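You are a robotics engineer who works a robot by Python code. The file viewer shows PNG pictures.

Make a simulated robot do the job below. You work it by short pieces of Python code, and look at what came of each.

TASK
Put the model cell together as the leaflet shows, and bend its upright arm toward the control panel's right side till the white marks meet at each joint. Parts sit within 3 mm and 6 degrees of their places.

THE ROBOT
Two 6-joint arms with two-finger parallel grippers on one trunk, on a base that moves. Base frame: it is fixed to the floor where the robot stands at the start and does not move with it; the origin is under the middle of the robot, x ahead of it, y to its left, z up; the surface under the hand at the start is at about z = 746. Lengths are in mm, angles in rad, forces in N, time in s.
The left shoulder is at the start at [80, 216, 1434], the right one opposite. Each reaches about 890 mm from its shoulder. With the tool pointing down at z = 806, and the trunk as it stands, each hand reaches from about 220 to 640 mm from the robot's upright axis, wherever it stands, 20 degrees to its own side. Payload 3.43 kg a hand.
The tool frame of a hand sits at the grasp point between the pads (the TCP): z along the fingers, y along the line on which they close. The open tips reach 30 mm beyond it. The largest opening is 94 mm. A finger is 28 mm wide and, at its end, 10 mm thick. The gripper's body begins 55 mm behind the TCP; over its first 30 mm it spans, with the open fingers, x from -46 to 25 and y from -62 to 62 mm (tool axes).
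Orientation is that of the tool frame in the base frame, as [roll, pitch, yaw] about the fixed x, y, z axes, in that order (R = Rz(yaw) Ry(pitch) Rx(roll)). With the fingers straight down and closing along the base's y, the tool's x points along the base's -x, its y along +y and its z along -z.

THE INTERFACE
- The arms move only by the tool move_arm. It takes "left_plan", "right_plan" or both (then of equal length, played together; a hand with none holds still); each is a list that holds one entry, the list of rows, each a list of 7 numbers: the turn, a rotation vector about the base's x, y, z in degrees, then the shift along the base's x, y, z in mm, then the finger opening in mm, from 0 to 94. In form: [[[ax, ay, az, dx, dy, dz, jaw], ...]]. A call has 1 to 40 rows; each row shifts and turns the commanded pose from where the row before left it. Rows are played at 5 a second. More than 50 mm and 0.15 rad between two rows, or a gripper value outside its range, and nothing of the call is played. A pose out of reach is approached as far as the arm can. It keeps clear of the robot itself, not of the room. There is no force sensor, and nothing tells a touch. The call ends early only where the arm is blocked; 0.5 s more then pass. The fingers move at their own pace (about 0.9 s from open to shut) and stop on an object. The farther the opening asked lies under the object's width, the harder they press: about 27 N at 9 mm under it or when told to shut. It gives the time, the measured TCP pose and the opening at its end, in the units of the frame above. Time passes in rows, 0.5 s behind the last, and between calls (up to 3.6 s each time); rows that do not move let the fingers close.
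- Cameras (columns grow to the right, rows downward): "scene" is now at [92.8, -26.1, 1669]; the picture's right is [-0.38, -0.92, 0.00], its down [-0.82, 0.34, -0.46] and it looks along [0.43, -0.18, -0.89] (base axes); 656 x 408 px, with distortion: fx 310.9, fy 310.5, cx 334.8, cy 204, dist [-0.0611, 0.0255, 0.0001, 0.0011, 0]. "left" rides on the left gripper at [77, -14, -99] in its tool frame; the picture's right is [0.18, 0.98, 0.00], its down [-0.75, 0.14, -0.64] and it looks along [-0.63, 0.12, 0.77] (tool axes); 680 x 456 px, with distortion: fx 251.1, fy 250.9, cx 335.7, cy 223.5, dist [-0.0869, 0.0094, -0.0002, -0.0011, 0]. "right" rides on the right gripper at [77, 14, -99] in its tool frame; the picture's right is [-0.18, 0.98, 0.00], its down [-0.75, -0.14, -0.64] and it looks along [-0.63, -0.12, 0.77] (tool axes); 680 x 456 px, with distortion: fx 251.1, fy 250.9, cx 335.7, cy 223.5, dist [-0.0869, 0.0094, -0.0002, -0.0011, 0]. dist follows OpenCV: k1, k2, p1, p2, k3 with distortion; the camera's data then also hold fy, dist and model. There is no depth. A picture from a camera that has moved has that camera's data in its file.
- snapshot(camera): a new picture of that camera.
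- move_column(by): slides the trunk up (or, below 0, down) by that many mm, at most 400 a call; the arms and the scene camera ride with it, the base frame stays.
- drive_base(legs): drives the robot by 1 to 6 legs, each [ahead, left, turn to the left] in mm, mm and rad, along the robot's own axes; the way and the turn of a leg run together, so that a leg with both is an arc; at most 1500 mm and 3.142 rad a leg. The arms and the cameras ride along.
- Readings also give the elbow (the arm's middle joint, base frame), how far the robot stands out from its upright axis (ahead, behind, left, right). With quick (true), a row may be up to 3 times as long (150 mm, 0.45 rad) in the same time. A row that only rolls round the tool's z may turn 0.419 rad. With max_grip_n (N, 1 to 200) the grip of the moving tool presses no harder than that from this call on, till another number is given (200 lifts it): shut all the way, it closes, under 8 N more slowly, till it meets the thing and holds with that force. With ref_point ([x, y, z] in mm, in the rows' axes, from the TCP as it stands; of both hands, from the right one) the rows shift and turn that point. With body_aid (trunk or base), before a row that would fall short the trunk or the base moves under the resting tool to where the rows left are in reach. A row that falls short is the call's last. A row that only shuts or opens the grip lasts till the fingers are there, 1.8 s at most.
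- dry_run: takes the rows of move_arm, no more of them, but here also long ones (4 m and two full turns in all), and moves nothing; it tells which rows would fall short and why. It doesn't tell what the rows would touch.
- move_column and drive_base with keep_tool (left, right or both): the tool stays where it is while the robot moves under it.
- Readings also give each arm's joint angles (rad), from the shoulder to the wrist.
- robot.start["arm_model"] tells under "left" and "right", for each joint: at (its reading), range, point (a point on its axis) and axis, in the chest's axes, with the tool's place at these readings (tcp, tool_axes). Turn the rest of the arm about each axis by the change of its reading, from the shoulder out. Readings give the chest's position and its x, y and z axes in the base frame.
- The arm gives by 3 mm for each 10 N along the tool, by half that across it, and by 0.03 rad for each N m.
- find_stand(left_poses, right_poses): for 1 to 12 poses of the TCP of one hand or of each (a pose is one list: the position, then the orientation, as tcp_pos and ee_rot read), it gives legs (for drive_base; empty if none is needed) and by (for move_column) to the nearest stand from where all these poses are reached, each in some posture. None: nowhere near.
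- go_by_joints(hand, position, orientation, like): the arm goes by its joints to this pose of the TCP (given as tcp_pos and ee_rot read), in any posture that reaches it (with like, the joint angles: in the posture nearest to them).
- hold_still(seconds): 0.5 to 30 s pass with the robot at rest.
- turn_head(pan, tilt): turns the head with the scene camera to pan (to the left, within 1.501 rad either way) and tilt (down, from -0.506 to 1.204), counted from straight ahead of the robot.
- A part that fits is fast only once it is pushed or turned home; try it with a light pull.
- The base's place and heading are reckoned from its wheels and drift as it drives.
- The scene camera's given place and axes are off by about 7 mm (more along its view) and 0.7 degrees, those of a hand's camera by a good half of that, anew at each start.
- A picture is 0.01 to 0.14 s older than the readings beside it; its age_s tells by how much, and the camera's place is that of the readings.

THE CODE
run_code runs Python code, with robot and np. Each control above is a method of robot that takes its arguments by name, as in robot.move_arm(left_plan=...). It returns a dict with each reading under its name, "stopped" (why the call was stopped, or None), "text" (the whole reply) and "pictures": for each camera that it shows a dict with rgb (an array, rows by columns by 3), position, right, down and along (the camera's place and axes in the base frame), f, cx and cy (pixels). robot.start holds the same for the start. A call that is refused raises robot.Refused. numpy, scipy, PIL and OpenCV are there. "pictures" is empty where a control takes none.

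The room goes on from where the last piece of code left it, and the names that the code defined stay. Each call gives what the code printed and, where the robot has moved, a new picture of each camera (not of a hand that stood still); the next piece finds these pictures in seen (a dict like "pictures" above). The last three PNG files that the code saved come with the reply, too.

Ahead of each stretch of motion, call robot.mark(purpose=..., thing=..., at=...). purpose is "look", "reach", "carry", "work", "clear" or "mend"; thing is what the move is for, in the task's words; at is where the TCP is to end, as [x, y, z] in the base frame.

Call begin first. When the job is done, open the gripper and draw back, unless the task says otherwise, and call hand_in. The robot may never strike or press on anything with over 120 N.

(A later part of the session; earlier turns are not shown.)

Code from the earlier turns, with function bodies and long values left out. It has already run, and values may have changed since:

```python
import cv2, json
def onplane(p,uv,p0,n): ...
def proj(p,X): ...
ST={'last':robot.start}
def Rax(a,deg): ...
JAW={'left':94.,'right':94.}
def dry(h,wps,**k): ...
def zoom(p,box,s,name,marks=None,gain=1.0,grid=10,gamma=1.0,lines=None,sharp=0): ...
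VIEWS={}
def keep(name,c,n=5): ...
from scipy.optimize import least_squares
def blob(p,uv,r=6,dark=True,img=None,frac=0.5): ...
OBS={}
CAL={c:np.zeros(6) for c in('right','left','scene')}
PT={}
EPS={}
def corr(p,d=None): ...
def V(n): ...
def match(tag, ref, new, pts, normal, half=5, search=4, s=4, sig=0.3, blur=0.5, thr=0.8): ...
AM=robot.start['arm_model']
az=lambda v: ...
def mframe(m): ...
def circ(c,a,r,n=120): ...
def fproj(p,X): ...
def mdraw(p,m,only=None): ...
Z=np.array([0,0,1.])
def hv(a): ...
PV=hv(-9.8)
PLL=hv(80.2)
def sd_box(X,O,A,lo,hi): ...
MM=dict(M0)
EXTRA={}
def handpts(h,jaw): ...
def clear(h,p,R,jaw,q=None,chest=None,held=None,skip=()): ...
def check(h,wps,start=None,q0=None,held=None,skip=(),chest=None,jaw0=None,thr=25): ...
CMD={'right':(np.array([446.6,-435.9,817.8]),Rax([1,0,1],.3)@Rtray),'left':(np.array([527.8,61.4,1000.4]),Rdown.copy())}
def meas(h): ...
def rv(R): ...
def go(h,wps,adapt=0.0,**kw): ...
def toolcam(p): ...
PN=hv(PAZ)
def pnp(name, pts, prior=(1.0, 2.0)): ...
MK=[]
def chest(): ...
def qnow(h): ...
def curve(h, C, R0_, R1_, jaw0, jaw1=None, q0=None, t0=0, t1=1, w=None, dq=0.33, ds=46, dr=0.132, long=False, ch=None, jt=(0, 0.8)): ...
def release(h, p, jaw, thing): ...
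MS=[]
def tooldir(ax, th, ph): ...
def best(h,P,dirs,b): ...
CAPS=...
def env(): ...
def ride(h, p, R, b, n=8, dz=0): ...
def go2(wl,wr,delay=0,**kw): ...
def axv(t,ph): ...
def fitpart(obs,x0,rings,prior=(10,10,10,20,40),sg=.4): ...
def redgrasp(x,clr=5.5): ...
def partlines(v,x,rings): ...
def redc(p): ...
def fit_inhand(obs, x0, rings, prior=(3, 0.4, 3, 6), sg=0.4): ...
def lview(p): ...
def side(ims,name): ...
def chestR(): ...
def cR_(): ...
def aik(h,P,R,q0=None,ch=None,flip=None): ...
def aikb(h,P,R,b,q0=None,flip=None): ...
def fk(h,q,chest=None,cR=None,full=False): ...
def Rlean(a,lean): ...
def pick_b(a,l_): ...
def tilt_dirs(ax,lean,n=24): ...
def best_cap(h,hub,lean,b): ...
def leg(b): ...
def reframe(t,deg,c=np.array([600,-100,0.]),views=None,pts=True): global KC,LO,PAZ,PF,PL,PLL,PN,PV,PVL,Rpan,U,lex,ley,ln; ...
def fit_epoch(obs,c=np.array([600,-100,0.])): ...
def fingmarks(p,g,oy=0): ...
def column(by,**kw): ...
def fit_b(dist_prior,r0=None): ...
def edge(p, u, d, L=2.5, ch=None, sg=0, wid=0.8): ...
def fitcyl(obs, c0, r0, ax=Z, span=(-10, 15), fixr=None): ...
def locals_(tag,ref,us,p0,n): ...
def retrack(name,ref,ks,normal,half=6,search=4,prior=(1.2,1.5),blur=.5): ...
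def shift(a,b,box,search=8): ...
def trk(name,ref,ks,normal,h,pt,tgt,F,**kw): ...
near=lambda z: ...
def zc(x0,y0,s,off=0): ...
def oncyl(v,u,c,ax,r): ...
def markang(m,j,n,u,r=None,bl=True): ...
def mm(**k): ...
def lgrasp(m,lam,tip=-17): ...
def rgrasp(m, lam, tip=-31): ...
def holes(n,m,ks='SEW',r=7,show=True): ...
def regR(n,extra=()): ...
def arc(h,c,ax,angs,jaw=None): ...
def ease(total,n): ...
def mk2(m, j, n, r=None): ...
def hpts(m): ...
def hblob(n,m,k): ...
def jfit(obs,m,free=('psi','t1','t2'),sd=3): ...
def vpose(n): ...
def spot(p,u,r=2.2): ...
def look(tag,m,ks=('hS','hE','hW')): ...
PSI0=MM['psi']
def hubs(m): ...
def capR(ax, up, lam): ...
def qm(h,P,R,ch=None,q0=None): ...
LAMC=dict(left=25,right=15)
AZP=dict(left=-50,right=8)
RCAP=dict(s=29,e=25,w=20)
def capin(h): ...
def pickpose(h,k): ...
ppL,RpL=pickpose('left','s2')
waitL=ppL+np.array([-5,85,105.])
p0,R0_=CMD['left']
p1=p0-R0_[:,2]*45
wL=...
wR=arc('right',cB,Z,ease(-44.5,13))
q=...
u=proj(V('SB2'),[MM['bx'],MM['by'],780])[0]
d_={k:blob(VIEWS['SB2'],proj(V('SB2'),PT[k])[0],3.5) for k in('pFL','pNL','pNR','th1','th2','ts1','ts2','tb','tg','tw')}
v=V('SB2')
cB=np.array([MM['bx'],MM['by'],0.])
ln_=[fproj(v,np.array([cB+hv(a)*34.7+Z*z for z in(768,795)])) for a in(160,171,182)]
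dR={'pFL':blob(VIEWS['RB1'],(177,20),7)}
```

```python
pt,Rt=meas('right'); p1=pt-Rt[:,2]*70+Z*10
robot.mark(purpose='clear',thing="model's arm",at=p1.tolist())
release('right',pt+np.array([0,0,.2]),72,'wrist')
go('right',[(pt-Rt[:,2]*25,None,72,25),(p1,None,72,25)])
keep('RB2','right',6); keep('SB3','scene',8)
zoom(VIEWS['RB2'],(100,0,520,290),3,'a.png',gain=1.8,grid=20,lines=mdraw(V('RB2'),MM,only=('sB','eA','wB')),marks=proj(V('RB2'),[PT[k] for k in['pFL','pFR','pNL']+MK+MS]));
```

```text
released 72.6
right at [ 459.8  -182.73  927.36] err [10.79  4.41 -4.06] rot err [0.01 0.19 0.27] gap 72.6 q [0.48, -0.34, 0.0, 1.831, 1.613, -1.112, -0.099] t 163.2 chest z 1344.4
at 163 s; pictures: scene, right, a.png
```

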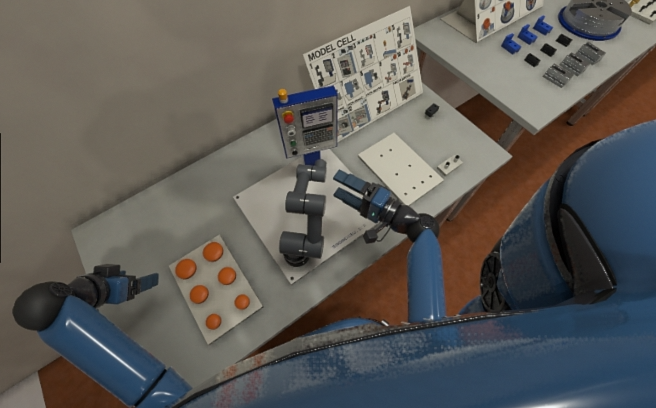

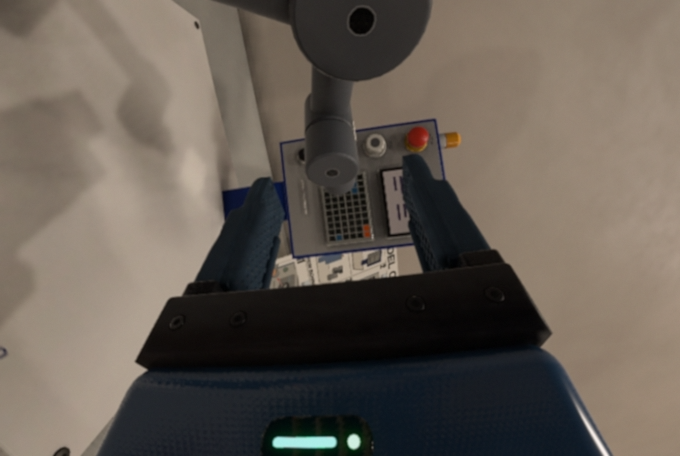

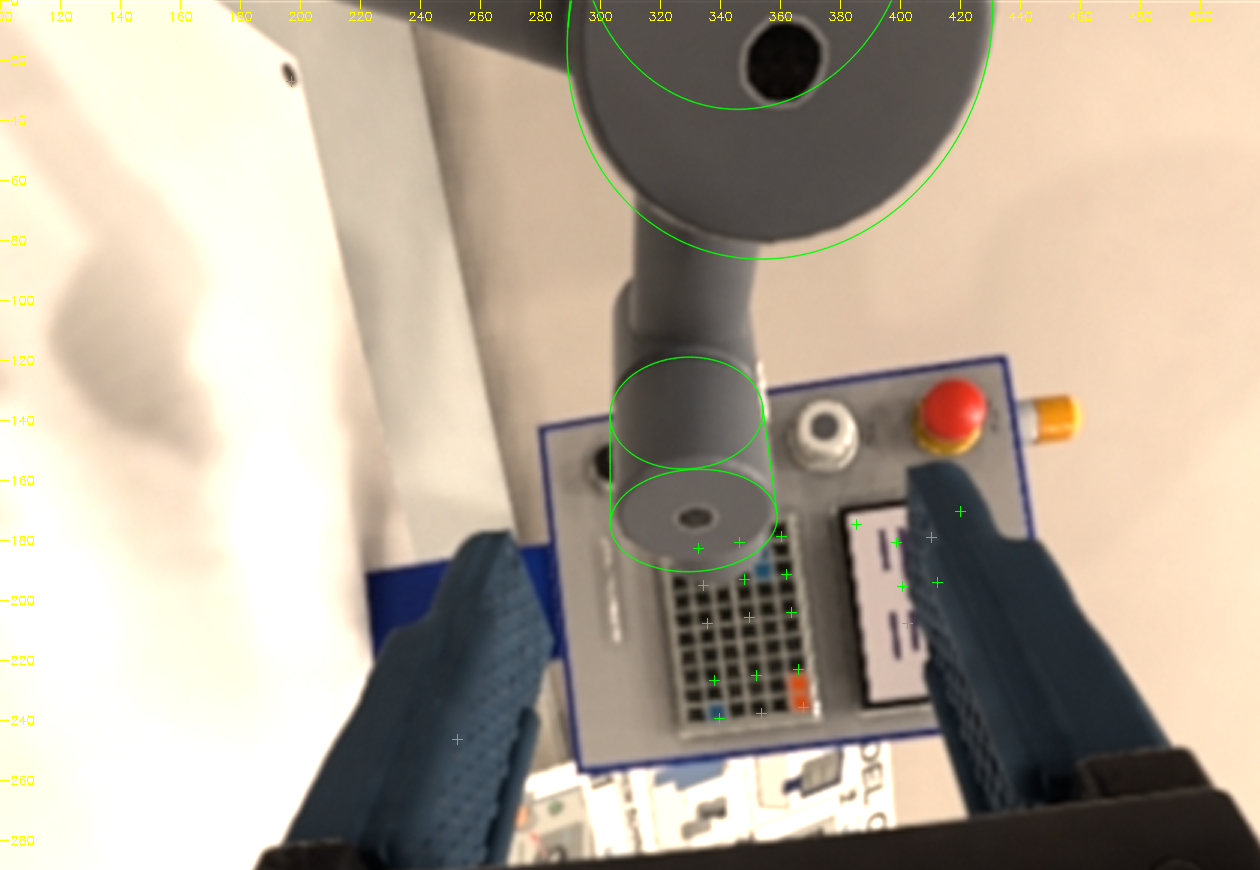

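```python
print(ST['last']['text'])
HUB=hubs(MM); fF=mframe(MM)
for k in('sR','eR','wR'):
    c,ax=HUB[k]
    for a,lam in((90,15),(90,0),(0,15),(0,25),(-45,15),(45,15)):
        R=capR(ax,Z*np.cos(np.radians(a))-fF['v']*np.sin(np.radians(a)),lam); print(k,a,lam,[np.round(qm('right',c-ax*d-R[:,2]*28,R)[1],2).tolist() for d in(30,)])
```

```text
time_s: 163.2
left_tcp_pos: [661.9, 316.0, 893.7]
left_ee_rot: [3.14, 0.439, 2.272]
left_finger_gap: 71.7
left_joint angles: [0.541, -0.08, 0.0, 2.084, 0.367, -1.74, -0.873]
left_elbow: [304.7, 348.2, 977.0]
right_tcp_pos: [459.7, -183.4, 927.7]
right_ee_rot: [1.568, 0.009, 1.773]
right_finger_gap: 72.6
right_joint angles: [0.48, -0.34, 0.0, 1.831, 1.613, -1.112, -0.099]
right_elbow: [66.2, 21.3, 990.8]
right hand out of reach, approached as far as the arm can: row 4 (row 4: the arm would meet the robot's body; short by 11.0 mm and 0.0 rad)
right joints allow a turn about the tool's z of: [2.967, -2.793]
trunk travel left (down, up): [-675.0, 165.0]
robot x, y, heading: [136.5, 187.0, -0.428]
stands out: [480.0, 394.0, 434.0, 377.0]
chest position: [135.2, 183.2, 1344.4]
chest axes: [[0.9105, -0.4136, -0.0002], [0.4136, 0.9105, 0.0], [0.0002, -0.0001, 1.0]]
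head pan, tilt: [-0.394, 1.091]
sR 90 15 [[0.64, -0.51, -0.0, 1.63, 1.63, -1.44, -0.45]]
sR 90 0 [[0.64, -0.36, -0.0, 1.55, 1.52, -1.69, -0.39]]
sR 0 15 [[0.6, -0.43, -0.0, 1.8, 1.3, -1.6, 1.35]]
sR 0 25 [[0.53, -0.46, -0.0, 1.94, 1.14, -1.54, 1.49]]
sR -45 15 [[0.58, -0.3, -0.0, 1.65, 1.33, -1.77, 2.1]]
sR 45 15 [[0.62, -0.52, -0.0, 1.79, 1.42, -1.44, 0.48]]
eR 90 15 [[0.59, -0.46, -0.0, 1.97, 1.58, -1.39, -0.06]]
eR 90 0 [[0.61, -0.29, -0.0, 1.85, 1.57, -1.66, -0.01]]
eR 0 15 [[0.58, -0.3, -0.0, 2.05, 1.32, -1.67, 1.73]]
eR 0 25 [[0.52, -0.28, -0.0, 2.16, 1.15, -1.7, 1.85]]
eR -45 15 [[0.57, -0.18, -0.0, 1.89, 1.42, -1.83, 2.48]]
eR 45 15 [[0.59, -0.42, -0.0, 2.08, 1.38, -1.47, 0.88]]
wR 90 15 [[0.52, -0.17, -0.0, 1.67, 1.59, -1.32, -0.08]]
wR 90 0 [[0.55, -0.0, -0.0, 1.5, 1.57, -1.6, -0.08]]
wR 0 15 [[0.52, -0.02, -0.0, 1.7, 1.31, -1.61, 1.68]]
wR 0 25 [[0.48, -0.01, -0.0, 1.82, 1.14, -1.64, 1.8]]
wR -45 15 [[0.52, 0.1, -0.0, 1.51, 1.39, -1.77, 2.38]]
wR 45 15 [[0.52, -0.13, -0.0, 1.77, 1.37, -1.4, 0.86]]
at 163 s; pictures: none, as the robot has not moved
```

```python
CMD['right']=meas('right')
def reach_ok(h,p,R,via=None):
    p0,R0_=meas(h); rows=[]
    for p1,R1 in (via or [])+[(p,R)]:
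        rows.append([*map(float,rv(R1@R0_.T)),*map(float,p1-p0),float(JAW[h])]); p0,R0_=p1,R1
    t=robot.dry_run(**{h+'_plan':[rows]})['text']; return t
import time
for q1 in(0.1,0.2,0.3,0.45,0.6,0.75):
    o=[]
    for q2 in(-.15,-.25,-.35,-.45,-.55,-.65):
        q=np.array([q1,q2,0,1.8,1.6,-1.3,-.1]); p,R,J=fk('right',q,full=True); t=reach_ok('right',p,R); e=(J[3]-chest())@chestR()
        o.append(('ok' if 'every row' in t else 'X')+'(%d,%d)'%(e[0],e[1]))
        if 'every row' not in t: break
    print(q1,o)
print(t)
```

```text
0.1 ['ok(62,-213)', 'ok(26,-210)', 'ok(-9,-206)', 'X(-43,-203)']
0.2 ['ok(62,-212)', 'ok(27,-204)', 'ok(-7,-197)', 'X(-42,-190)']
0.3 ['ok(62,-210)', 'ok(28,-199)', 'ok(-5,-189)', 'X(-39,-178)']
0.45 ['ok(63,-207)', 'ok(31,-192)', 'X(0,-176)']
0.6 ['ok(65,-205)', 'ok(35,-185)', 'X(5,-165)']
0.75 ['X(66,-203)']
right hand would fall short: row 1 (row 1: the arm would meet the robot's body; short by 128.0 mm and 0.175 rad; another posture of the arm reaches the last pose; with body_aid the robot looks for a place from which the rows are in reach)
at 163 s; pictures: scene
```

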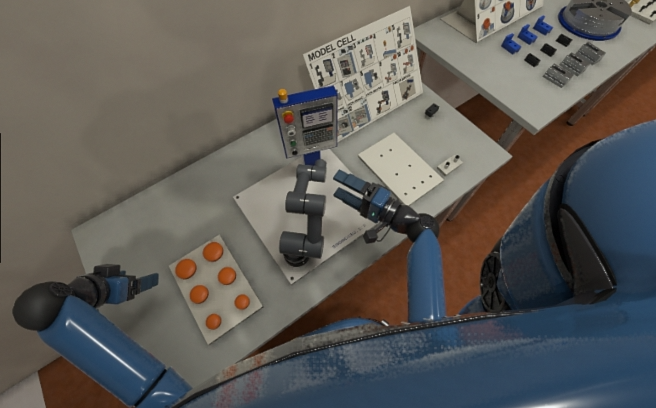

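```python
def marg(h,q):
    rg=np.array(AM[h]['range']); m=np.minimum(q-rg[:,0],rg[:,1]-q); m[:,3]=np.minimum(m[:,3],q[:,3]-.25); m[:,2]=2*(q[:,1]-(-.42+.39*np.maximum(q[:,0],0)**2)); return m
def capm(h,k,a,lam,b):
    c,ax=HUB[k]; R=capR(ax,Z*np.cos(np.radians(a))-fF['v']*np.sin(np.radians(a)),lam)
    q=aikb(h,np.array([c-ax*d-R[:,2]*30 for d in(-3,30)]),np.array([R,R]),b); m=marg(h,q); return m.min(),m.min(0).argmin()
b0=(*chest()[:2],az(chestR()[:,0]))
for b in(b0,(b0[0]+12,b0[1]+70,-32)):
  print(b)
  for zc_ in(1344,1380,1420,1460):
    o=[]
    for k in HUB:
        h='left' if k[1]=='L' else 'right'
        L=[(round(capm(h,k,a,lam,(*b,zc_))[0],2),a,lam) for a in(0,30,60,90,120) for lam in((20,30) if h=='left' else(-15,-8,0,10,20))]; o.append((k,*map(float,max(L))))
    shr=np.r_[b[:2],0]+Rax(Z,b[2])@np.array([80,-216,0.])
    print(' ',zc_,o)
    print('     pick R',[[round(float(marg('right',aikb('right',CAPS[k]+Z*33-hv(10)*10,Rlean(10,lam),(*b,zc_))).min()),2) for k in('s1','e1','w1')] for lam in(-10,0,15)],'pick L',[round(float(marg('left',aikb('left',*pickpose('left',k),(*b,zc_))).min()),2) for k in('s2','e2','w2')])
```

```text
(np.float64(135.2), np.float64(183.2), -24.430203983263574)
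  1344 [('sL', 0.35, 90.0, 30.0), ('eL', 0.47, 90.0, 30.0), ('wL', 0.57, 90.0, 30.0), ('sR', 0.14, 30.0, -15.0), ('eR', 0.22, 30.0, -15.0), ('wR', 0.47, 30.0, 10.0)]
     pick R [[-0.31, 0.33, 0.21], [0.47, 0.42, 0.33], [0.74, 0.62, 0.56]] pick L [0.58, 0.11, -0.38]
  1380 [('sL', 0.38, 60.0, 30.0), ('eL', 0.47, 90.0, 30.0), ('wL', 0.56, 60.0, 30.0), ('sR', 0.2, 0.0, -15.0), ('eR', 0.19, 90.0, -8.0), ('wR', 0.5, 120.0, 10.0)]
     pick R [[-0.43, 0.48, 0.33], [0.09, 0.54, 0.45], [0.65, 0.74, 0.67]] pick L [0.59, 0.13, -0.34]
  1420 [('sL', 0.43, 60.0, 30.0), ('eL', 0.47, 90.0, 30.0), ('wL', 0.46, 60.0, 30.0), ('sR', 0.24, 120.0, -15.0), ('eR', 0.25, 0.0, -15.0), ('wR', 0.53, 30.0, 10.0)]
     pick R [[-0.57, 0.21, 0.48], [-0.38, 0.6, 0.58], [0.37, 0.86, 0.8]] pick L [0.64, 0.18, -0.27]
  1460 [('sL', 0.44, 30.0, 30.0), ('eL', 0.48, 60.0, 30.0), ('wL', -0.29, 60.0, 30.0), ('sR', 0.33, 120.0, 20.0), ('eR', 0.27, 120.0, -8.0), ('wR', 0.59, 60.0, 10.0)]
     pick R [[-0.72, -0.38, 0.54], [-0.54, 0.24, 0.73], [-0.33, 0.63, 0.84]] pick L [0.72, 0.25, -0.18]
(np.float64(147.2), np.float64(253.2), -32)
  1344 [('sL', 0.5, 90.0, 30.0), ('eL', 0.62, 90.0, 30.0), ('wL', 0.67, 90.0, 30.0), ('sR', 0.23, 120.0, 0.0), ('eR', 0.31, 30.0, 10.0), ('wR', 0.65, 60.0, 20.0)]
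     pick R [[-0.3, 0.31, 0.19], [0.5, 0.4, 0.32], [0.73, 0.62, 0.57]] pick L [0.48, 0.04, -0.4]
  1380 [('sL', 0.53, 60.0, 30.0), ('eL', 0.61, 90.0, 30.0), ('wL', 0.67, 60.0, 30.0), ('sR', 0.25, 120.0, 0.0), ('eR', 0.32, 30.0, 10.0), ('wR', 0.67, 90.0, 20.0)]
     pick R [[-0.41, 0.45, 0.3], [0.18, 0.53, 0.43], [0.68, 0.73, 0.68]] pick L [0.5, 0.06, -0.36]
  1420 [('sL', 0.57, 60.0, 30.0), ('eL', 0.61, 90.0, 30.0), ('wL', 0.44, 60.0, 30.0), ('sR', 0.36, 120.0, 20.0), ('eR', 0.37, 120.0, 10.0), ('wR', 0.69, 90.0, 20.0)]
     pick R [[-0.55, 0.33, 0.44], [-0.37, 0.66, 0.56], [0.42, 0.87, 0.81]] pick L [0.54, 0.12, -0.29]
  1460 [('sL', 0.54, 30.0, 30.0), ('eL', 0.62, 60.0, 30.0), ('wL', -0.3, 60.0, 30.0), ('sR', 0.42, 30.0, 10.0), ('eR', 0.4, 30.0, 10.0), ('wR', 0.71, 60.0, 20.0)]
     pick R [[-0.71, -0.34, 0.61], [-0.52, 0.36, 0.71], [-0.31, 0.69, 0.91]] pick L [0.62, 0.19, -0.19]
at 163 s; pictures: none, as the robot has not moved
```

```python
def pickm(h,k,azp,lam,zc_):
    R=Rlean(azp,lam); q=aikb(h,np.array([CAPS[k]+Z*d-R[:,2]*32 for d in(0,50)]),np.array([R,R]),(*b0,zc_)); return marg(h,q).min(),q[0]
for zc_ in(1344,1370,1400):
    for k,ck in(('sR','s1'),('eR','e1'),('wR','w1')):
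        print(zc_,k)
        for lam in(-20,-12,-5,0,8,15):
            pk=[(round(float(pickm('right',ck,a,lam,zc_)[0]),2),a) for a in range(-120,150,30)]
            print('   ',lam,np.round([capm('right',k,a,lam,(*b0,zc_))[0] for a in(-30,0,30,60,90,120,150,180,210)],2),'pick',sorted(pk)[-3:])
for ck in('s2','e2','w2'): print(ck,[(a,round(float(pickm('left',ck,a,25,1370)[0]),2)) for a in range(-160,-20,20)])
```

```text
1344 sR
    -20 [-0.11  0.14  0.08  0.05  0.07  0.13 -0.08 -0.31 -0.52] pick [(0.34, 120), (0.49, -90), (0.59, -120)]
    -12 [-0.19 -0.04  0.07  0.11  0.08 -0.02 -0.15 -0.3  -0.43] pick [(0.39, 120), (0.48, -90), (0.52, -120)]
    -5 [-0.22 -0.15 -0.1  -0.08 -0.1  -0.14 -0.2  -0.26 -0.31] pick [(0.38, 120), (0.42, -90), (0.47, -120)]
    0 [-0.22 -0.22 -0.22 -0.22 -0.22 -0.22 -0.22 -0.22 -0.22] pick [(0.35, 60), (0.35, 90), (0.35, 120)]
    8 [-0.18 -0.28 -0.37 -0.41 -0.39 -0.32 -0.21 -0.11 -0.03] pick [(0.49, 60), (0.5, 0), (0.5, 30)]
    15 [-0.13 -0.31 -0.47 -0.55 -0.51 -0.37 -0.17  0.03  0.14] pick [(0.54, 60), (0.57, 0), (0.58, 30)]
1344 eR
    -20 [-0.12  0.12  0.17  0.09  0.06  0.08  0.17  0.01 -0.23] pick [(0.3, 120), (0.38, -90), (0.5, -120)]
    -12 [-0.11  0.04  0.16  0.18  0.16  0.18  0.11 -0.03 -0.18] pick [(0.29, 120), (0.34, -90), (0.4, -120)]
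    -5 [-0.08 -0.01  0.04  0.08  0.09  0.07  0.02 -0.04 -0.1 ] pick [(0.28, 120), (0.3, -90), (0.32, -120)]
    0 [-0.03 -0.03 -0.03 -0.03 -0.03 -0.03 -0.03 -0.03 -0.03] pick [(0.28, 60), (0.28, 90), (0.28, 120)]
    8 [ 0.06 -0.04 -0.14 -0.2  -0.22 -0.18 -0.09  0.    0.09] pick [(0.36, 60), (0.37, 0), (0.37, 30)]
    15 [ 0.16 -0.02 -0.2  -0.33 -0.36 -0.28 -0.12  0.06  0.22] pick [(0.44, 60), (0.46, 0), (0.48, 30)]
1344 wR
    -20 [0.52 0.32 0.18 0.1  0.1  0.14 0.23 0.38 0.38] pick [(0.19, -60), (0.34, -90), (0.45, -120)]
    -12 [0.48 0.37 0.28 0.22 0.21 0.24 0.31 0.4  0.45] pick [(0.19, 120), (0.28, -90), (0.35, -120)]
    -5 [0.44 0.39 0.35 0.33 0.32 0.33 0.36 0.41 0.45] pick [(0.19, 120), (0.22, -90), (0.25, -120)]
    0 [0.4 0.4 0.4 0.4 0.4 0.4 0.4 0.4 0.4] pick [(0.19, 60), (0.19, 90), (0.19, 120)]
    8 [0.34 0.41 0.48 0.43 0.42 0.46 0.46 0.38 0.32] pick [(0.29, 0), (0.29, 60), (0.31, 30)]
    15 [0.28 0.4  0.42 0.3  0.28 0.37 0.5  0.35 0.24] pick [(0.39, 0), (0.39, 60), (0.43, 30)]
1370 sR
    -20 [ 0.01  0.15  0.07  0.05  0.08  0.16 -0.03 -0.27 -0.47] pick [(-0.27, 120), (0.28, -90), (0.64, -120)]
    -12 [-0.09  0.07  0.17  0.15  0.15  0.04 -0.1  -0.25 -0.37] pick [(0.07, 120), (0.27, -90), (0.52, -120)]
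    -5 [-0.13 -0.06 -0.02 -0.   -0.02 -0.07 -0.13 -0.2  -0.25] pick [(0.04, 120), (0.16, -90), (0.32, -120)]
    0 [-0.14 -0.14 -0.14 -0.14 -0.14 -0.14 -0.14 -0.14 -0.14] pick [(-0.26, 60), (-0.26, 90), (-0.26, 120)]
    8 [-0.12 -0.22 -0.3  -0.34 -0.31 -0.23 -0.12 -0.01  0.06] pick [(0.42, 60), (0.48, 0), (0.5, 30)]
    15 [-0.08 -0.26 -0.41 -0.48 -0.43 -0.27 -0.06  0.14  0.13] pick [(0.57, 60), (0.66, 0), (0.67, 30)]
1370 eR
    -20 [-0.06  0.18  0.15  0.07  0.06  0.09  0.19  0.   -0.23] pick [(0.38, 120), (0.46, -90), (0.58, -120)]
    -12 [-0.07  0.08  0.2   0.18  0.16  0.19  0.12 -0.03 -0.17] pick [(0.37, 120), (0.42, -90), (0.48, -120)]
    -5 [-0.04  0.02  0.07  0.1   0.11  0.08  0.03 -0.03 -0.08] pick [(0.37, 120), (0.38, -90), (0.4, -120)]
    0 [-0.01 -0.01 -0.01 -0.01 -0.01 -0.01 -0.01 -0.01 -0.01] pick [(0.36, 60), (0.36, 90), (0.36, 120)]
    8 [ 0.07 -0.03 -0.12 -0.18 -0.19 -0.14 -0.06  0.04  0.13] pick [(0.44, 60), (0.45, 0), (0.45, 30)]
    15 [ 0.16 -0.02 -0.2  -0.32 -0.33 -0.24 -0.07  0.11  0.2 ] pick [(0.52, 60), (0.54, 0), (0.56, 30)]
1370 wR
    -20 [0.49 0.29 0.15 0.1  0.1  0.16 0.26 0.41 0.38] pick [(0.27, -60), (0.41, -90), (0.47, -120)]
    -12 [0.46 0.35 0.26 0.22 0.21 0.25 0.32 0.42 0.46] pick [(0.27, -60), (0.35, -90), (0.42, -120)]
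    -5 [0.43 0.39 0.35 0.32 0.32 0.34 0.37 0.41 0.46] pick [(0.27, 120), (0.3, -90), (0.33, -120)]
    0 [0.4 0.4 0.4 0.4 0.4 0.4 0.4 0.4 0.4] pick [(0.27, 60), (0.27, 90), (0.27, 120)]
    8 [0.35 0.42 0.49 0.46 0.45 0.51 0.45 0.37 0.31] pick [(0.37, 0), (0.37, 60), (0.39, 30)]
    15 [0.3  0.42 0.43 0.32 0.31 0.41 0.47 0.33 0.22] pick [(0.47, 0), (0.47, 60), (0.51, 30)]
1400 sR
    -20 [ 0.2   0.12  0.06  0.06  0.1   0.19  0.03 -0.21 -0.4 ] pick [(-0.37, 120), (-0.31, -90), (0.45, -120)]
    -12 [ 0.06  0.21  0.17  0.16  0.19  0.13 -0.02 -0.17 -0.29] pick [(-0.35, 120), (-0.31, -90), (0.26, -120)]
    -5 [-0.01  0.06  0.11  0.11  0.09  0.03 -0.04 -0.1  -0.15] pick [(-0.35, 120), (-0.33, -90), (-0.29, -120)]
    0 [-0.03 -0.03 -0.03 -0.03 -0.03 -0.03 -0.03 -0.03 -0.03] pick [(-0.36, 60), (-0.36, 90), (-0.36, 120)]
    8 [-0.03 -0.14 -0.21 -0.24 -0.2  -0.11  0.01  0.13  0.2 ] pick [(-0.25, 60), (0.2, 0), (0.23, 30)]
    15 [-0.   -0.19 -0.33 -0.39 -0.32 -0.14  0.1   0.18  0.13] pick [(0.35, 60), (0.48, 0), (0.5, 30)]
1400 eR
    -20 [ 0.02  0.25  0.13  0.07  0.06  0.11  0.21  0.   -0.22] pick [(0.48, 120), (0.55, -90), (0.61, -120)]
    -12 [-0.    0.15  0.22  0.17  0.17  0.2   0.13 -0.01 -0.15] pick [(0.47, 120), (0.51, -90), (0.55, -120)]
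    -5 [ 0.01  0.07  0.12  0.15  0.15  0.12  0.06  0.   -0.05] pick [(0.46, 120), (0.48, -90), (0.5, -120)]
    0 [0.03 0.03 0.03 0.03 0.03 0.03 0.03 0.03 0.03] pick [(0.46, 60), (0.46, 90), (0.46, 120)]
    8 [ 0.09 -0.01 -0.09 -0.15 -0.15 -0.09 -0.    0.1   0.18] pick [(0.53, 60), (0.54, 0), (0.55, 30)]
    15 [ 0.17 -0.01 -0.18 -0.28 -0.28 -0.17  0.    0.19  0.18] pick [(0.61, 60), (0.63, 0), (0.65, 30)]
1400 wR
    -20 [0.45 0.24 0.12 0.09 0.12 0.18 0.29 0.44 0.4 ] pick [(0.36, -60), (0.49, -120), (0.5, -90)]
    -12 [0.44 0.33 0.25 0.21 0.22 0.26 0.34 0.44 0.49] pick [(0.36, 120), (0.43, -120), (0.45, -90)]
    -5 [0.42 0.38 0.34 0.32 0.32 0.34 0.38 0.42 0.46] pick [(0.36, 120), (0.39, -120), (0.4, -90)]
    0 [0.4 0.4 0.4 0.4 0.4 0.4 0.4 0.4 0.4] pick [(0.36, 60), (0.36, 90), (0.36, 120)]
    8 [0.36 0.43 0.5  0.5  0.51 0.5  0.43 0.36 0.3 ] pick [(0.46, 0), (0.46, 60), (0.48, 30)]
    15 [0.32 0.44 0.45 0.36 0.37 0.49 0.45 0.3  0.2 ] pick [(0.56, 0), (0.57, 60), (0.6, 30)]
s2 [(-160, 0.02), (-140, 0.07), (-120, 0.15), (-100, 0.26), (-80, 0.39), (-60, 0.54), (-40, 0.49)]
e2 [(-160, -0.07), (-140, 0.0), (-120, 0.1), (-100, 0.23), (-80, 0.24), (-60, 0.09), (-40, 0.01)]
w2 [(-160, -0.09), (-140, -0.01), (-120, 0.1), (-100, -0.08), (-80, -0.28), (-60, -0.43), (-40, -0.49)]
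at 163 s; pictures: none, as the robot has not moved
```

```python
def poseset():
    S={}
    for k in HUB:
        h='left' if k[1]=='L' else 'right'; c,ax=HUB[k]
        for lam in((25,32) if h=='left' else(-10,0,10)):
            for a in(60,90,120):
                R=capR(ax,Z*np.cos(np.radians(a))-fF['v']*np.sin(np.radians(a)),lam); S.setdefault((k,lam),[]).append((a,[c-ax*d-R[:,2]*30 for d in(-3,30)],R))
            ck=k[0]+('2' if h=='left' else '1')
            for a in((-100,-80,-60,-40) if h=='left' else(-70,-40,-10,20)):
                R=Rlean(a,lam); S.setdefault((ck,lam),[]).append((a,[CAPS[ck]+Z*d-R[:,2]*32 for d in(0,50)],R))
    return S
S_=poseset(); keys=[(k,i) for k in S_ for i in range(len(S_[k]))]
hand=lambda k:'left' if k[1] in'L2' else 'right'
AR={h:(np.array([p for k,i in keys if hand(k[0])==h for p in S_[k][i][1]]),np.array([S_[k][i][2] for k,i in keys if hand(k[0])==h for _ in(0,1)]),[(k,i) for k,i in keys if hand(k[0])==h]) for h in('left','right')}
def score(b,det=False):
    M={}
    for h,(P,R,ks) in AR.items():
        q=aikb(h,P,R,b); q[:,[4,6]]=(q[:,[4,6]]+np.pi)%(2*np.pi)-np.pi; m=marg(h,q).min(1).reshape(-1,2).min(1)
        for (k,i),x in zip(ks,m): M[k]=max(M.get(k,(-9,)),(round(float(x),2),S_[k][i][0]))
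    o={}
    for k in HUB:
        h=hand(k); ck=k[0]+('2' if h=='left' else '1'); o[k]=max((min(M[k,l][0],M[ck,l][0]),l,M[k,l],M[ck,l]) for l in((25,32) if h=='left' else(-10,0,10)))
    return o if det else min(v[0] for v in o.values())
res_=[]
for v_ in(-20,10,40,70,104):
    for l_ in(150,210,270):
        for hd in(-35,-25,-15,-5):
            xy=PV*v_+PLL*l_; res_.append(max((score((xy[0],xy[1],hd,z)),v_,l_,hd,z) for z in range(1200,1440,30)))
for r in sorted(res_)[::-1][:12]: print(r)
print('now',chest()@PV,chest()@PLL,[(z,score((*b0,z))) for z in(1320,1350,1380)])
_,v_,l_,hd,z=max(res_); xy=PV*v_+PLL*l_; print(score((xy[0],xy[1],hd,z),True))
```

```text
(0.21, 10, 270, -25, 1290)
(0.19, 40, 270, -25, 1350)
(0.15, 70, 270, -25, 1320)
(0.13, 10, 210, -25, 1290)
(0.09, -20, 210, -25, 1230)
(0.08, 10, 270, -35, 1260)
(0.08, 10, 210, -15, 1260)
(0.07, -20, 270, -25, 1230)
(0.06, 40, 270, -35, 1290)
(0.06, 40, 210, -25, 1260)
(0.05, 70, 210, -25, 1380)
(0.02, 104, 270, -25, 1380)
now 101.41026319416933 203.8559258861251 [(1320, -0.08), (1350, -0.07), (1380, -0.21)]
{'sL': (0.49, 32, (0.49, 90), (0.61, -40)), 'eL': (0.47, 32, (0.58, 90), (0.47, -40)), 'wL': (0.28, 32, (0.35, 60), (0.28, -80)), 'sR': (0.22, 10, (0.22, 120), (0.48, 20)), 'eR': (0.32, 10, (0.48, 60), (0.32, 20)), 'wR': (0.21, 10, (0.63, 90), (0.21, 20))}
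at 163 s; pictures: none, as the robot has not moved
```

```python
from scipy.spatial import ConvexHull
def orange(p):
    s=p.get('rgbf',p['rgb'].astype(np.float32)); return s[...,0]-s[...,2]-0.22*s[...,0]-6
def hullpts(v,c,ax,prof):
    P=np.vstack([fproj(v,circ(c-ax*h,ax,r,90)) for h,r in prof]); H=ConvexHull(P); return P[H.vertices]
def sdist(H,U_):
    a=H; b=np.roll(H,-1,0); e=b-a; n=np.stack([e[:,1],-e[:,0]],1); n/=np.linalg.norm(n,axis=1,keepdims=True)+1e-12; return (U_@n.T-(a*n).sum(1)).max(1)
def outline(p,H,L=4,step=3,mask=None,minc=22):
    # sub-pixel points of the orange outline near the predicted hull H
    s=p.get('rgbf',p['rgb'].astype(np.float32)); Hc=np.vstack([H,H[:1]]); d=np.r_[0,np.cumsum(np.linalg.norm(np.diff(Hc,axis=0),axis=1))]; t=np.arange(0,d[-1],step)
    at=lambda t:np.stack([np.interp(t%d[-1],d,Hc[:,i]) for i in(0,1)],1); P=at(t); T=at(t+1.5)-at(t-1.5); N=np.stack([T[:,1],-T[:,0]],1); N/=np.linalg.norm(N,axis=1,keepdims=True); k=np.arange(-L-3,L+3.01,.25); out=[]
    for u,n in zip(P,N):
        X=(u+k[:,None]*n).astype(np.float32)
        if X.min()<1 or X[:,0].max()>s.shape[1]-2 or X[:,1].max()>s.shape[0]-2 or (mask is not None and not mask(u)): continue
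        C=cv2.remap(s,X[None,:,0],X[None,:,1],cv2.INTER_LINEAR)[0]; o=C[:,0]-C[:,2]-.3*C[:,0]
        if o[:6].mean()<8 or o[-4:].mean()>o[:6].mean()*.35: continue
        i=np.where(o>o[:6].mean()*.4)[0].max(); a,b=C[max(i-8,0):max(i-5,1)].mean(0),C[min(i+7,len(k)-2):i+10].mean(0)
        if np.linalg.norm(a-b)<minc: continue
        w=np.clip((C-b)@(a-b)/((a-b)@(a-b)),0,1)[max(i-6,0):i+8]; out.append(u+n*(k[max(i-6,0)]-.125+w.sum()*.25))
    return np.array(out).reshape(-1,2)
CP=dict(h=5.5,dome=3.)
def capprof(r): return [(0,r),(CP['h'],r)]+[(CP['h']+CP['dome']*(1-f*f),r*f) for f in(.8,.6,.3)]
match('','LN2','LC0',[],PN)
vs=['LC0','SB3','RN1','RN3','RW3','SN3']; OC={}
for n in vs:
    for k in CAPS:
        v=V(n); X=CAPS[k]
        if (X-v['position'])@v['along']<.55*np.linalg.norm(X-v['position']): continue
        o=outline(VIEWS[n],hullpts(v,X,-Z,capprof(RCAP[k[0]])),L=4 if n[0]!='S' else 2)
        if len(o)>8: OC[n,k]=o
print({k:len(o) for k,o in OC.items()})
ck=list(CAPS)
def res(x):
    CP['h'],CP['dome']=x[15:17]; o=[]
    for (n,k),U_ in OC.items():
        i=ck.index(k); v=corr(VIEWS[n],CAL[VIEWS[n]['cam']]+EPS.get(n,np.zeros(6))+x[18+6*vs.index(n):24+6*vs.index(n)])
        o.append(sdist(hullpts(v,np.r_[x[2*i:2*i+2],x[17]],-Z,capprof(x[12+'sew'.index(k[0])])),U_)/.4)
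    return np.r_[np.concatenate(o),x[18:]/np.tile([.7]*3+[1.3]*3,len(vs)),(x[15:18]-[5.5,3,753.4])/[2,2,.4]]
x0=np.r_[np.concatenate([CAPS[k][:2] for k in ck]),29,25,20,5.5,3,753.4,np.zeros(6*len(vs))]
s=least_squares(res,x0,loss='soft_l1',diff_step=None,max_nfev=25); print(s.x[:18]-np.r_[x0[:12],np.zeros(6)],'rms',np.sqrt(np.mean(s.fun**2))); print(s.x[18:].reshape(-1,6))
zoom(VIEWS['LC0'],(120,0,330,175),5,'a.png',marks=np.vstack([o for (n,k),o in OC.items() if n=='LC0']),grid=20);
```

```text
{('LC0', 'e1'): 55, ('LC0', 'e2'): 69, ('LC0', 's1'): 47, ('LC0', 's2'): 57, ('SB3', 'w1'): 17, ('SB3', 'w2'): 18, ('SB3', 'e1'): 20, ('SB3', 'e2'): 21, ('SB3', 's1'): 22, ('SB3', 's2'): 23, ('RN1', 'e2'): 30, ('RN1', 's1'): 10, ('RN3', 'e1'): 28, ('RN3', 'e2'): 28, ('RN3', 's1'): 9, ('RW3', 's1'): 44, ('RW3', 's2'): 9, ('SN3', 'w1'): 15, ('SN3', 'w2'): 15, ('SN3', 'e1'): 18, ('SN3', 'e2'): 18, ('SN3', 's1'): 20}
[  0.19   1.07   0.19   0.78  -0.36   1.17  -0.26   1.02  -0.73   0.4   -0.58   0.62  27.35  23.31  18.82   9.26   3.   753.48] rms 2.316031657920797
[[-0.11  0.51  0.42 -0.25  0.22  0.81]
 [-0.35  0.13  0.07 -0.61 -0.23  0.97]
 [-0.09  0.04 -0.1  -0.    0.17 -0.49]
 [-0.86  0.18 -0.7  -0.42  0.68 -0.25]
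 [-1.99 -0.95  0.26 -0.22 -1.07 -1.6 ]
 [-0.11  0.11 -0.07 -0.18 -1.01 -0.57]]
at 163 s; pictures: a.png
```

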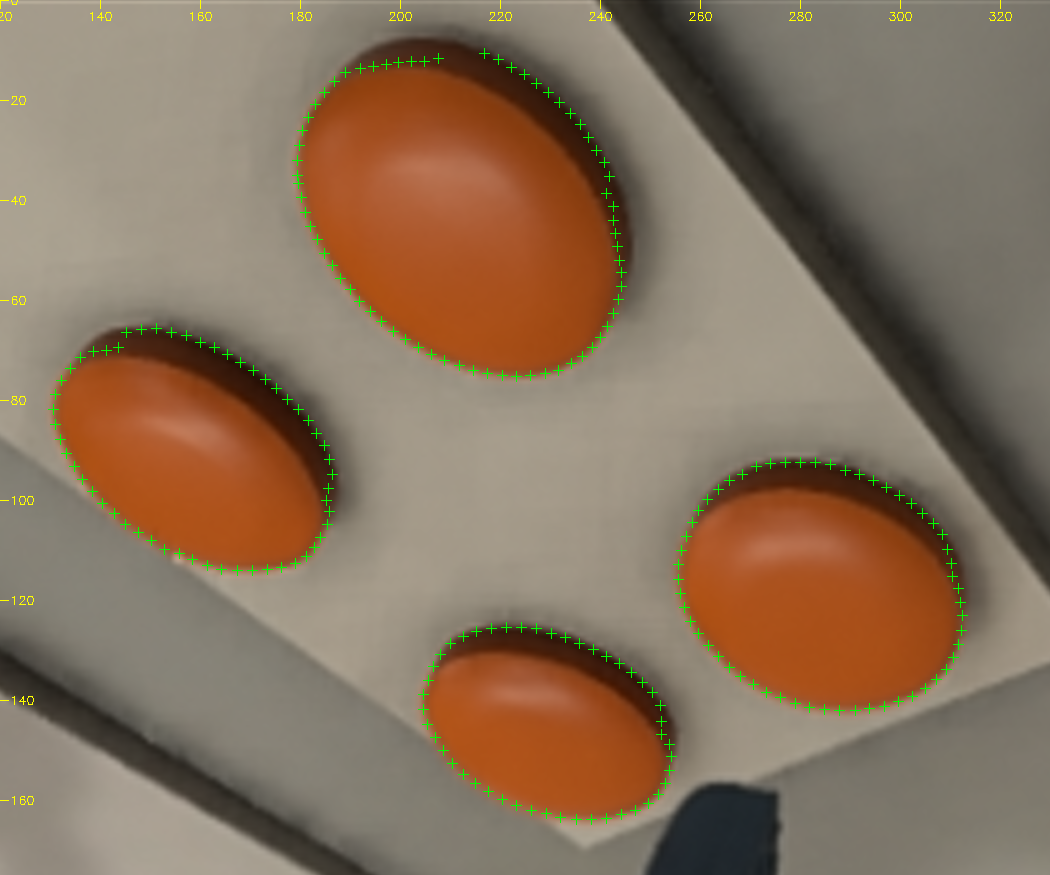

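```python
def outline(p,H,L=4,step=3,mask=None,minc=14):
    s=p.get('rgbf',p['rgb'].astype(np.float32)); Hc=np.vstack([H,H[:1]]); d=np.r_[0,np.cumsum(np.linalg.norm(np.diff(Hc,axis=0),axis=1))]; t=np.arange(0,d[-1],step)
    at=lambda t:np.stack([np.interp(t%d[-1],d,Hc[:,i]) for i in(0,1)],1); P=at(t); T=at(t+1.5)-at(t-1.5); N=np.stack([T[:,1],-T[:,0]],1); N/=np.linalg.norm(N,axis=1,keepdims=True); k=np.arange(-L-3,L+3.01,.25); out=[]
    for u,n in zip(P,N):
        X=(u+k[:,None]*n).astype(np.float32)
        if X.min()<1 or X[:,0].max()>s.shape[1]-2 or X[:,1].max()>s.shape[0]-2 or (mask is not None and not mask(u)): continue
        C=cv2.remap(s,X[None,:,0],X[None,:,1],cv2.INTER_LINEAR)[0]; o=(C[:,0]-C[:,2])/(C[:,0]+8)
        if o[:6].mean()<.4 or o[-4:].mean()>.42: continue
        g=np.gradient(cv2.GaussianBlur(C[None,:,2].copy(),(0,0),2)[0]); g[:8]=0; g[-8:]=0; i=g.argmax(); a,b=max(i-6,0),min(i+7,len(k))
        if C[b-1,2]-C[a,2]<minc or o[max(a-4,0)]<.35: continue
        w=np.clip(g[a:b]-g[i]*.4,0,None); out.append(u+n*(k[a:b]@w/w.sum()))
    return np.array(out).reshape(-1,2)
for i,k in enumerate(ck): CAPS[k]=np.r_[s.x[2*i:2*i+2],753.4]
CP.update(h=7,dome=3); RCAP=dict(s=28,e=24,w=19.5); OC={}
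for n in vs:
    for k in CAPS:
        v=V(n); X=CAPS[k]
        if (X-v['position'])@v['along']<.55*np.linalg.norm(X-v['position']): continue
        o=outline(VIEWS[n],hullpts(v,X,-Z,capprof(RCAP[k[0]])),L=4 if n[0]!='S' else 2)
        if len(o)>12: OC[n,k]=o
x0=np.r_[np.concatenate([CAPS[k][:2] for k in ck]),28,24,19.5,7,3.5,753.4,np.zeros(6*len(vs))]
s=least_squares(res,x0,loss='soft_l1',max_nfev=25); print(s.x[:18]-np.r_[x0[:12],np.zeros(6)],'rms',np.sqrt(np.mean(s.fun**2))); print(s.x[18:].reshape(-1,6))
zoom(VIEWS['LC0'],(120,0,330,175),5,'a.png',marks=np.vstack([o for (n,k),o in OC.items() if n=='LC0']),grid=20,lines=[fproj(V('LC0'),circ(np.r_[s.x[10:12],z],Z,s.x[12])) for z in(s.x[17],s.x[17]+s.x[15])]);
```

```text
[  0.32   0.68   0.3    0.67   0.66   0.63   0.52   0.64   0.67   1.17   0.37   0.8   27.59  23.61  18.84   9.03   3.   753.43] rms 0.9439278856579874
[[ 0.07  0.34  0.91  0.13  1.52  0.35]
 [-0.53  0.14  0.01 -0.72 -0.89  0.66]
 [ 0.02  0.1  -0.05 -0.03  0.08  0.1 ]
 [-0.11  0.21 -0.28 -0.04  0.3   0.28]
 [-0.67  0.02 -0.8   0.37 -0.97 -0.49]
 [-0.2   0.13 -0.09 -0.44 -1.39 -0.19]]
at 163 s; pictures: a.png
```

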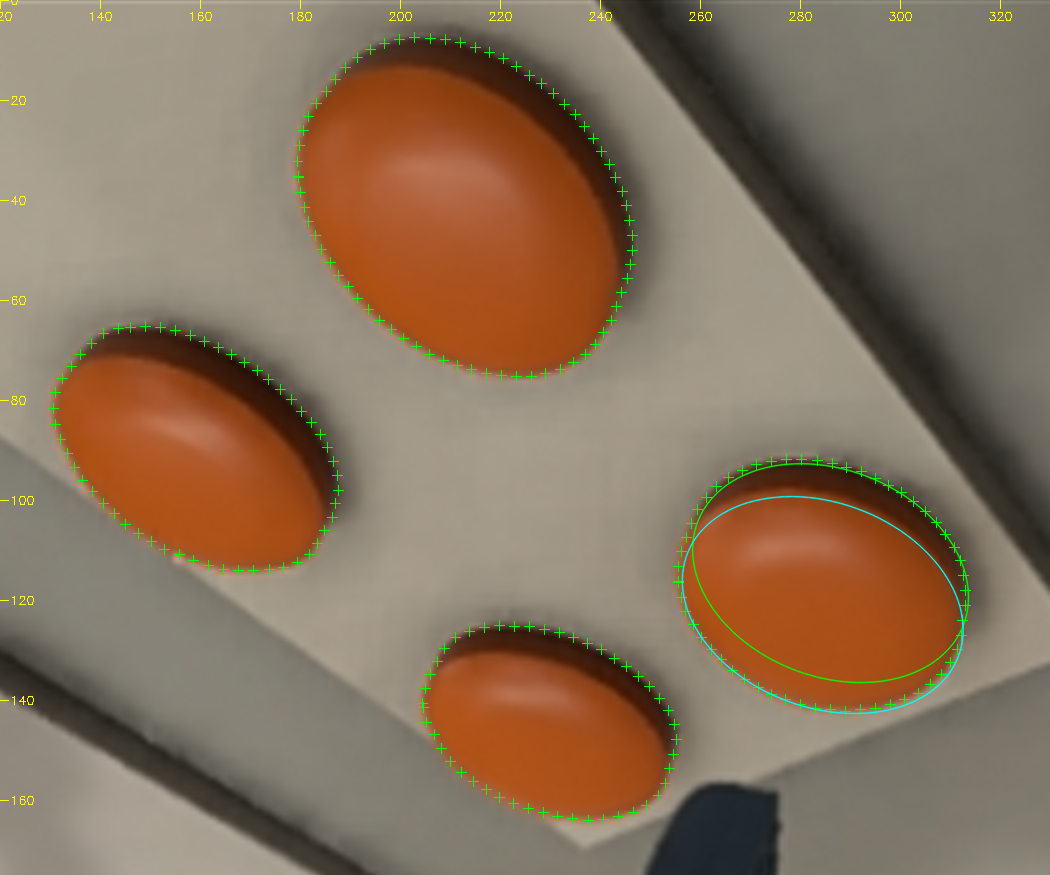

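```python
for i,k in enumerate(ck): CAPS[k]=np.r_[s.x[2*i:2*i+2],753.4]
RCAP=dict(s=27.6,e=23.6,w=18.85); CP.update(h=8.5,dome=3)
def capin(h,lam):
    a=np.radians(lam); dn=np.array([np.sin(a),0,np.cos(a)]); fw=np.array([-np.cos(a),0,np.sin(a)]); y=.9 if h=='right' else .2
    if lam==0: return np.array([0,y,31.3]),dn
    return np.array([14*np.sign(lam),y,30])+fw*np.sign(lam)*(3 if abs(lam)>15 else 8)+dn*1.2,dn
def pickpose(h,k,azp,lam):
    R=Rlean(azp,lam); return CAPS[k]-R@capin(h,lam)[0],R
def otherpts(h):
    o='left' if h=='right' else 'right'; p,R=CMD[o]; q=aik(o,p,R,qnow(o))[0]; J=fk(o,q,full=True)[2]; t=np.linspace(0,1,10)[:,None]
    P=[(X@R.T+p,np.broadcast_to(r,len(X))) for X,r in handpts(o,JAW[o]).values()]+[(J[5]+(J[4]-J[5])*t,np.full(10,41)),(np.vstack([J[4]+(J[3]-J[4])*t[::3],J[3]+(J[2]-J[3])*t]),np.full(14,65))]
    X=np.vstack([a for a,b in P]); r=np.concatenate([b for a,b in P]); keep_=(np.arange(len(X))%5==0)|(r>0); return X[keep_],r[keep_]
def check2(h,w,**k):
    X,r=otherpts(h); EXTRA['other']=lambda Y:(np.linalg.norm(Y[:,None]-X[None],axis=2)-r).min(1)
    try: q=check(h,w,**k)
    finally: EXTRA.pop('other')
    p,R=k.get('start') or CMD[h]; Q=aik(h,np.array([x[0] for x in w]),np.array([x[1] for x in w]),k.get('q0',qnow(h)),k.get('chest')); m=marg(h,Q); print('  margin',m.min().round(2),'joint',m.min(0).argmin(),'row',m.min(1).argmin()); return q
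pp1,Rp1=pickpose('right','s1',-25,0); pl=pp1+Z*40
p0,R0_=CMD['right']
w=curve('right',[p0,p0+np.array([0,-15,170.]),np.array([590,60,1150.]),pl+Z*130,pl],R0_,Rp1,70,t0=.05,t1=.8)
check2('right',w,thr=60); print(pl)
```

```text
curve 17 rows, bow [ 0.1  -0.11 -0.02] pen 0.00
17 rows; max dq/row 0.22; limit margin 0.08; q end [-0.77  0.68  0.    0.83  0.   -1.51  0.78] 
  near: [((19.5, 2), ('finger', 'eA')), ((25.9, 1), ('finger', 'wB')), ((29.6, 3), ('finger', 'eB')), ((32.7, 16), ('finger', 'tray')), ((35.5, 0), ('finger', 'ha')), ((40.4, 2), ('finger', 'up')), ((42.7, 16), ('finger', 'table')), ((43.1, 3), ('finger', 'fo')), ((47.4, 3), ('body', 'eA'))]
  margin -0.03 joint 2 row 0
[655.52 148.21 824.7 ]
at 163 s; pictures: none, as the robot has not moved
```

```python
w=curve('right',[p0,p0+np.array([15,-45,200.]),np.array([580,40,1170.]),pl+Z*130,pl],R0_,Rp1,70,t0=.1,t1=.9)
check2('right',w,thr=45); dry('right',w,start=CMD['right']);
```

```text
curve 17 rows, bow [0.03 0.01 0.04] pen 0.00
17 rows; max dq/row 0.26; limit margin 0.18; q end [-0.77  0.68  0.    0.83  0.   -1.51  0.78] 
  near: [((25.6, 1), ('finger', 'wB')), ((32.7, 16), ('finger', 'tray')), ((34.5, 0), ('finger', 'ha')), ((38.3, 2), ('finger', 'eA')), ((42.7, 16), ('finger', 'table'))]
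  margin -0.01 joint 2 row 0
every row is in reach
at 163 s; pictures: scene
```

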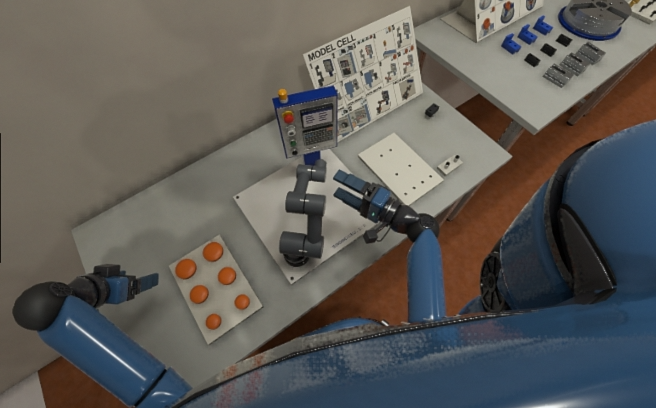

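```python
w=[(a,b,72,d) for a,b,c,d in w]
robot.mark(purpose='reach',thing='large orange cap',at=pp1.tolist())
go('right',w)
def fingmask(n):
    v=VIEWS[n]; tc=toolcam(v); g=v['st'][v['cam']+'_finger_gap']/2; H=[]
    for sg in(1,-1):
        P=fproj(tc,np.array([[x,sg*y+.5,z] for x in(-15,15) for y,z in((g-.5,31),(g+10,31),(g+17,10),(g+17,-45),(g-.5,-45))],float)); H.append(P[ConvexHull(P).vertices])
    return lambda u:min(sdist(h_,u[None])[0] for h_ in H)>1.5 and u[1]<262
def regcaps(n,ks,r=True):
    # pose of a hand camera from the caps that lie on the tray
    EPS.pop(n,None); m=fingmask(n); O={}
    for k in ks:
        v=V(n); X=CAPS[k]
        if (X-v['position'])@v['along']<.5*np.linalg.norm(X-v['position']): continue
        o=outline(VIEWS[n],hullpts(v,X,-Z,capprof(RCAP[k[0]])),L=5,mask=m)
        if len(o)>10: O[k]=o
    def res(e):
        v=corr(VIEWS[n],CAL[VIEWS[n]['cam']]+e); return np.r_[np.concatenate([sdist(hullpts(v,CAPS[k],-Z,capprof(RCAP[k[0]])),O[k])/1. for k in O]),e/np.repeat([.8,1.3],3)]
    s=least_squares(res,np.zeros(6),loss='soft_l1',f_scale=.5); EPS[n]=s.x; print({k:len(O[k]) for k in O},'rms px %.2f'%np.sqrt(np.mean(s.fun[:-6]**2)),'eps',s.x); return O
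keep('RC1','right',5); O=regcaps('RC1',list(CAPS)); p_,R_=vpose('RC1'); print('true-cmd',p_-CMD['right'][0],rv(R_@CMD['right'][1].T))
zoom(VIEWS['RC1'],(250,90,430,240),6,'a.png',marks=np.vstack(list(O.values())),grid=20,lines=[fproj(V('RC1'),circ(CAPS['s1']+Z*z,Z,RCAP['s'])) for z in(0,CP['h'])]);
```

```text
right at [654.44 147.52 826.48] err [-1.08 -0.69  1.78] rot err [-0.14 -0.24  0.1 ] gap 72.6 q [-0.775, 0.667, 0.0, 0.859, -0.003, -1.522, 0.784] t 167.0 chest z 1344.5
{'e1': 55, 's1': 69, 's2': 97} rms px 0.36 eps [ 0.14 -0.36  0.56 -2.04 -1.37  0.84]
true-cmd [-0.95 -0.94  1.11] [-0.26 -0.31  0.04]
at 167 s; pictures: scene, right, a.png
```

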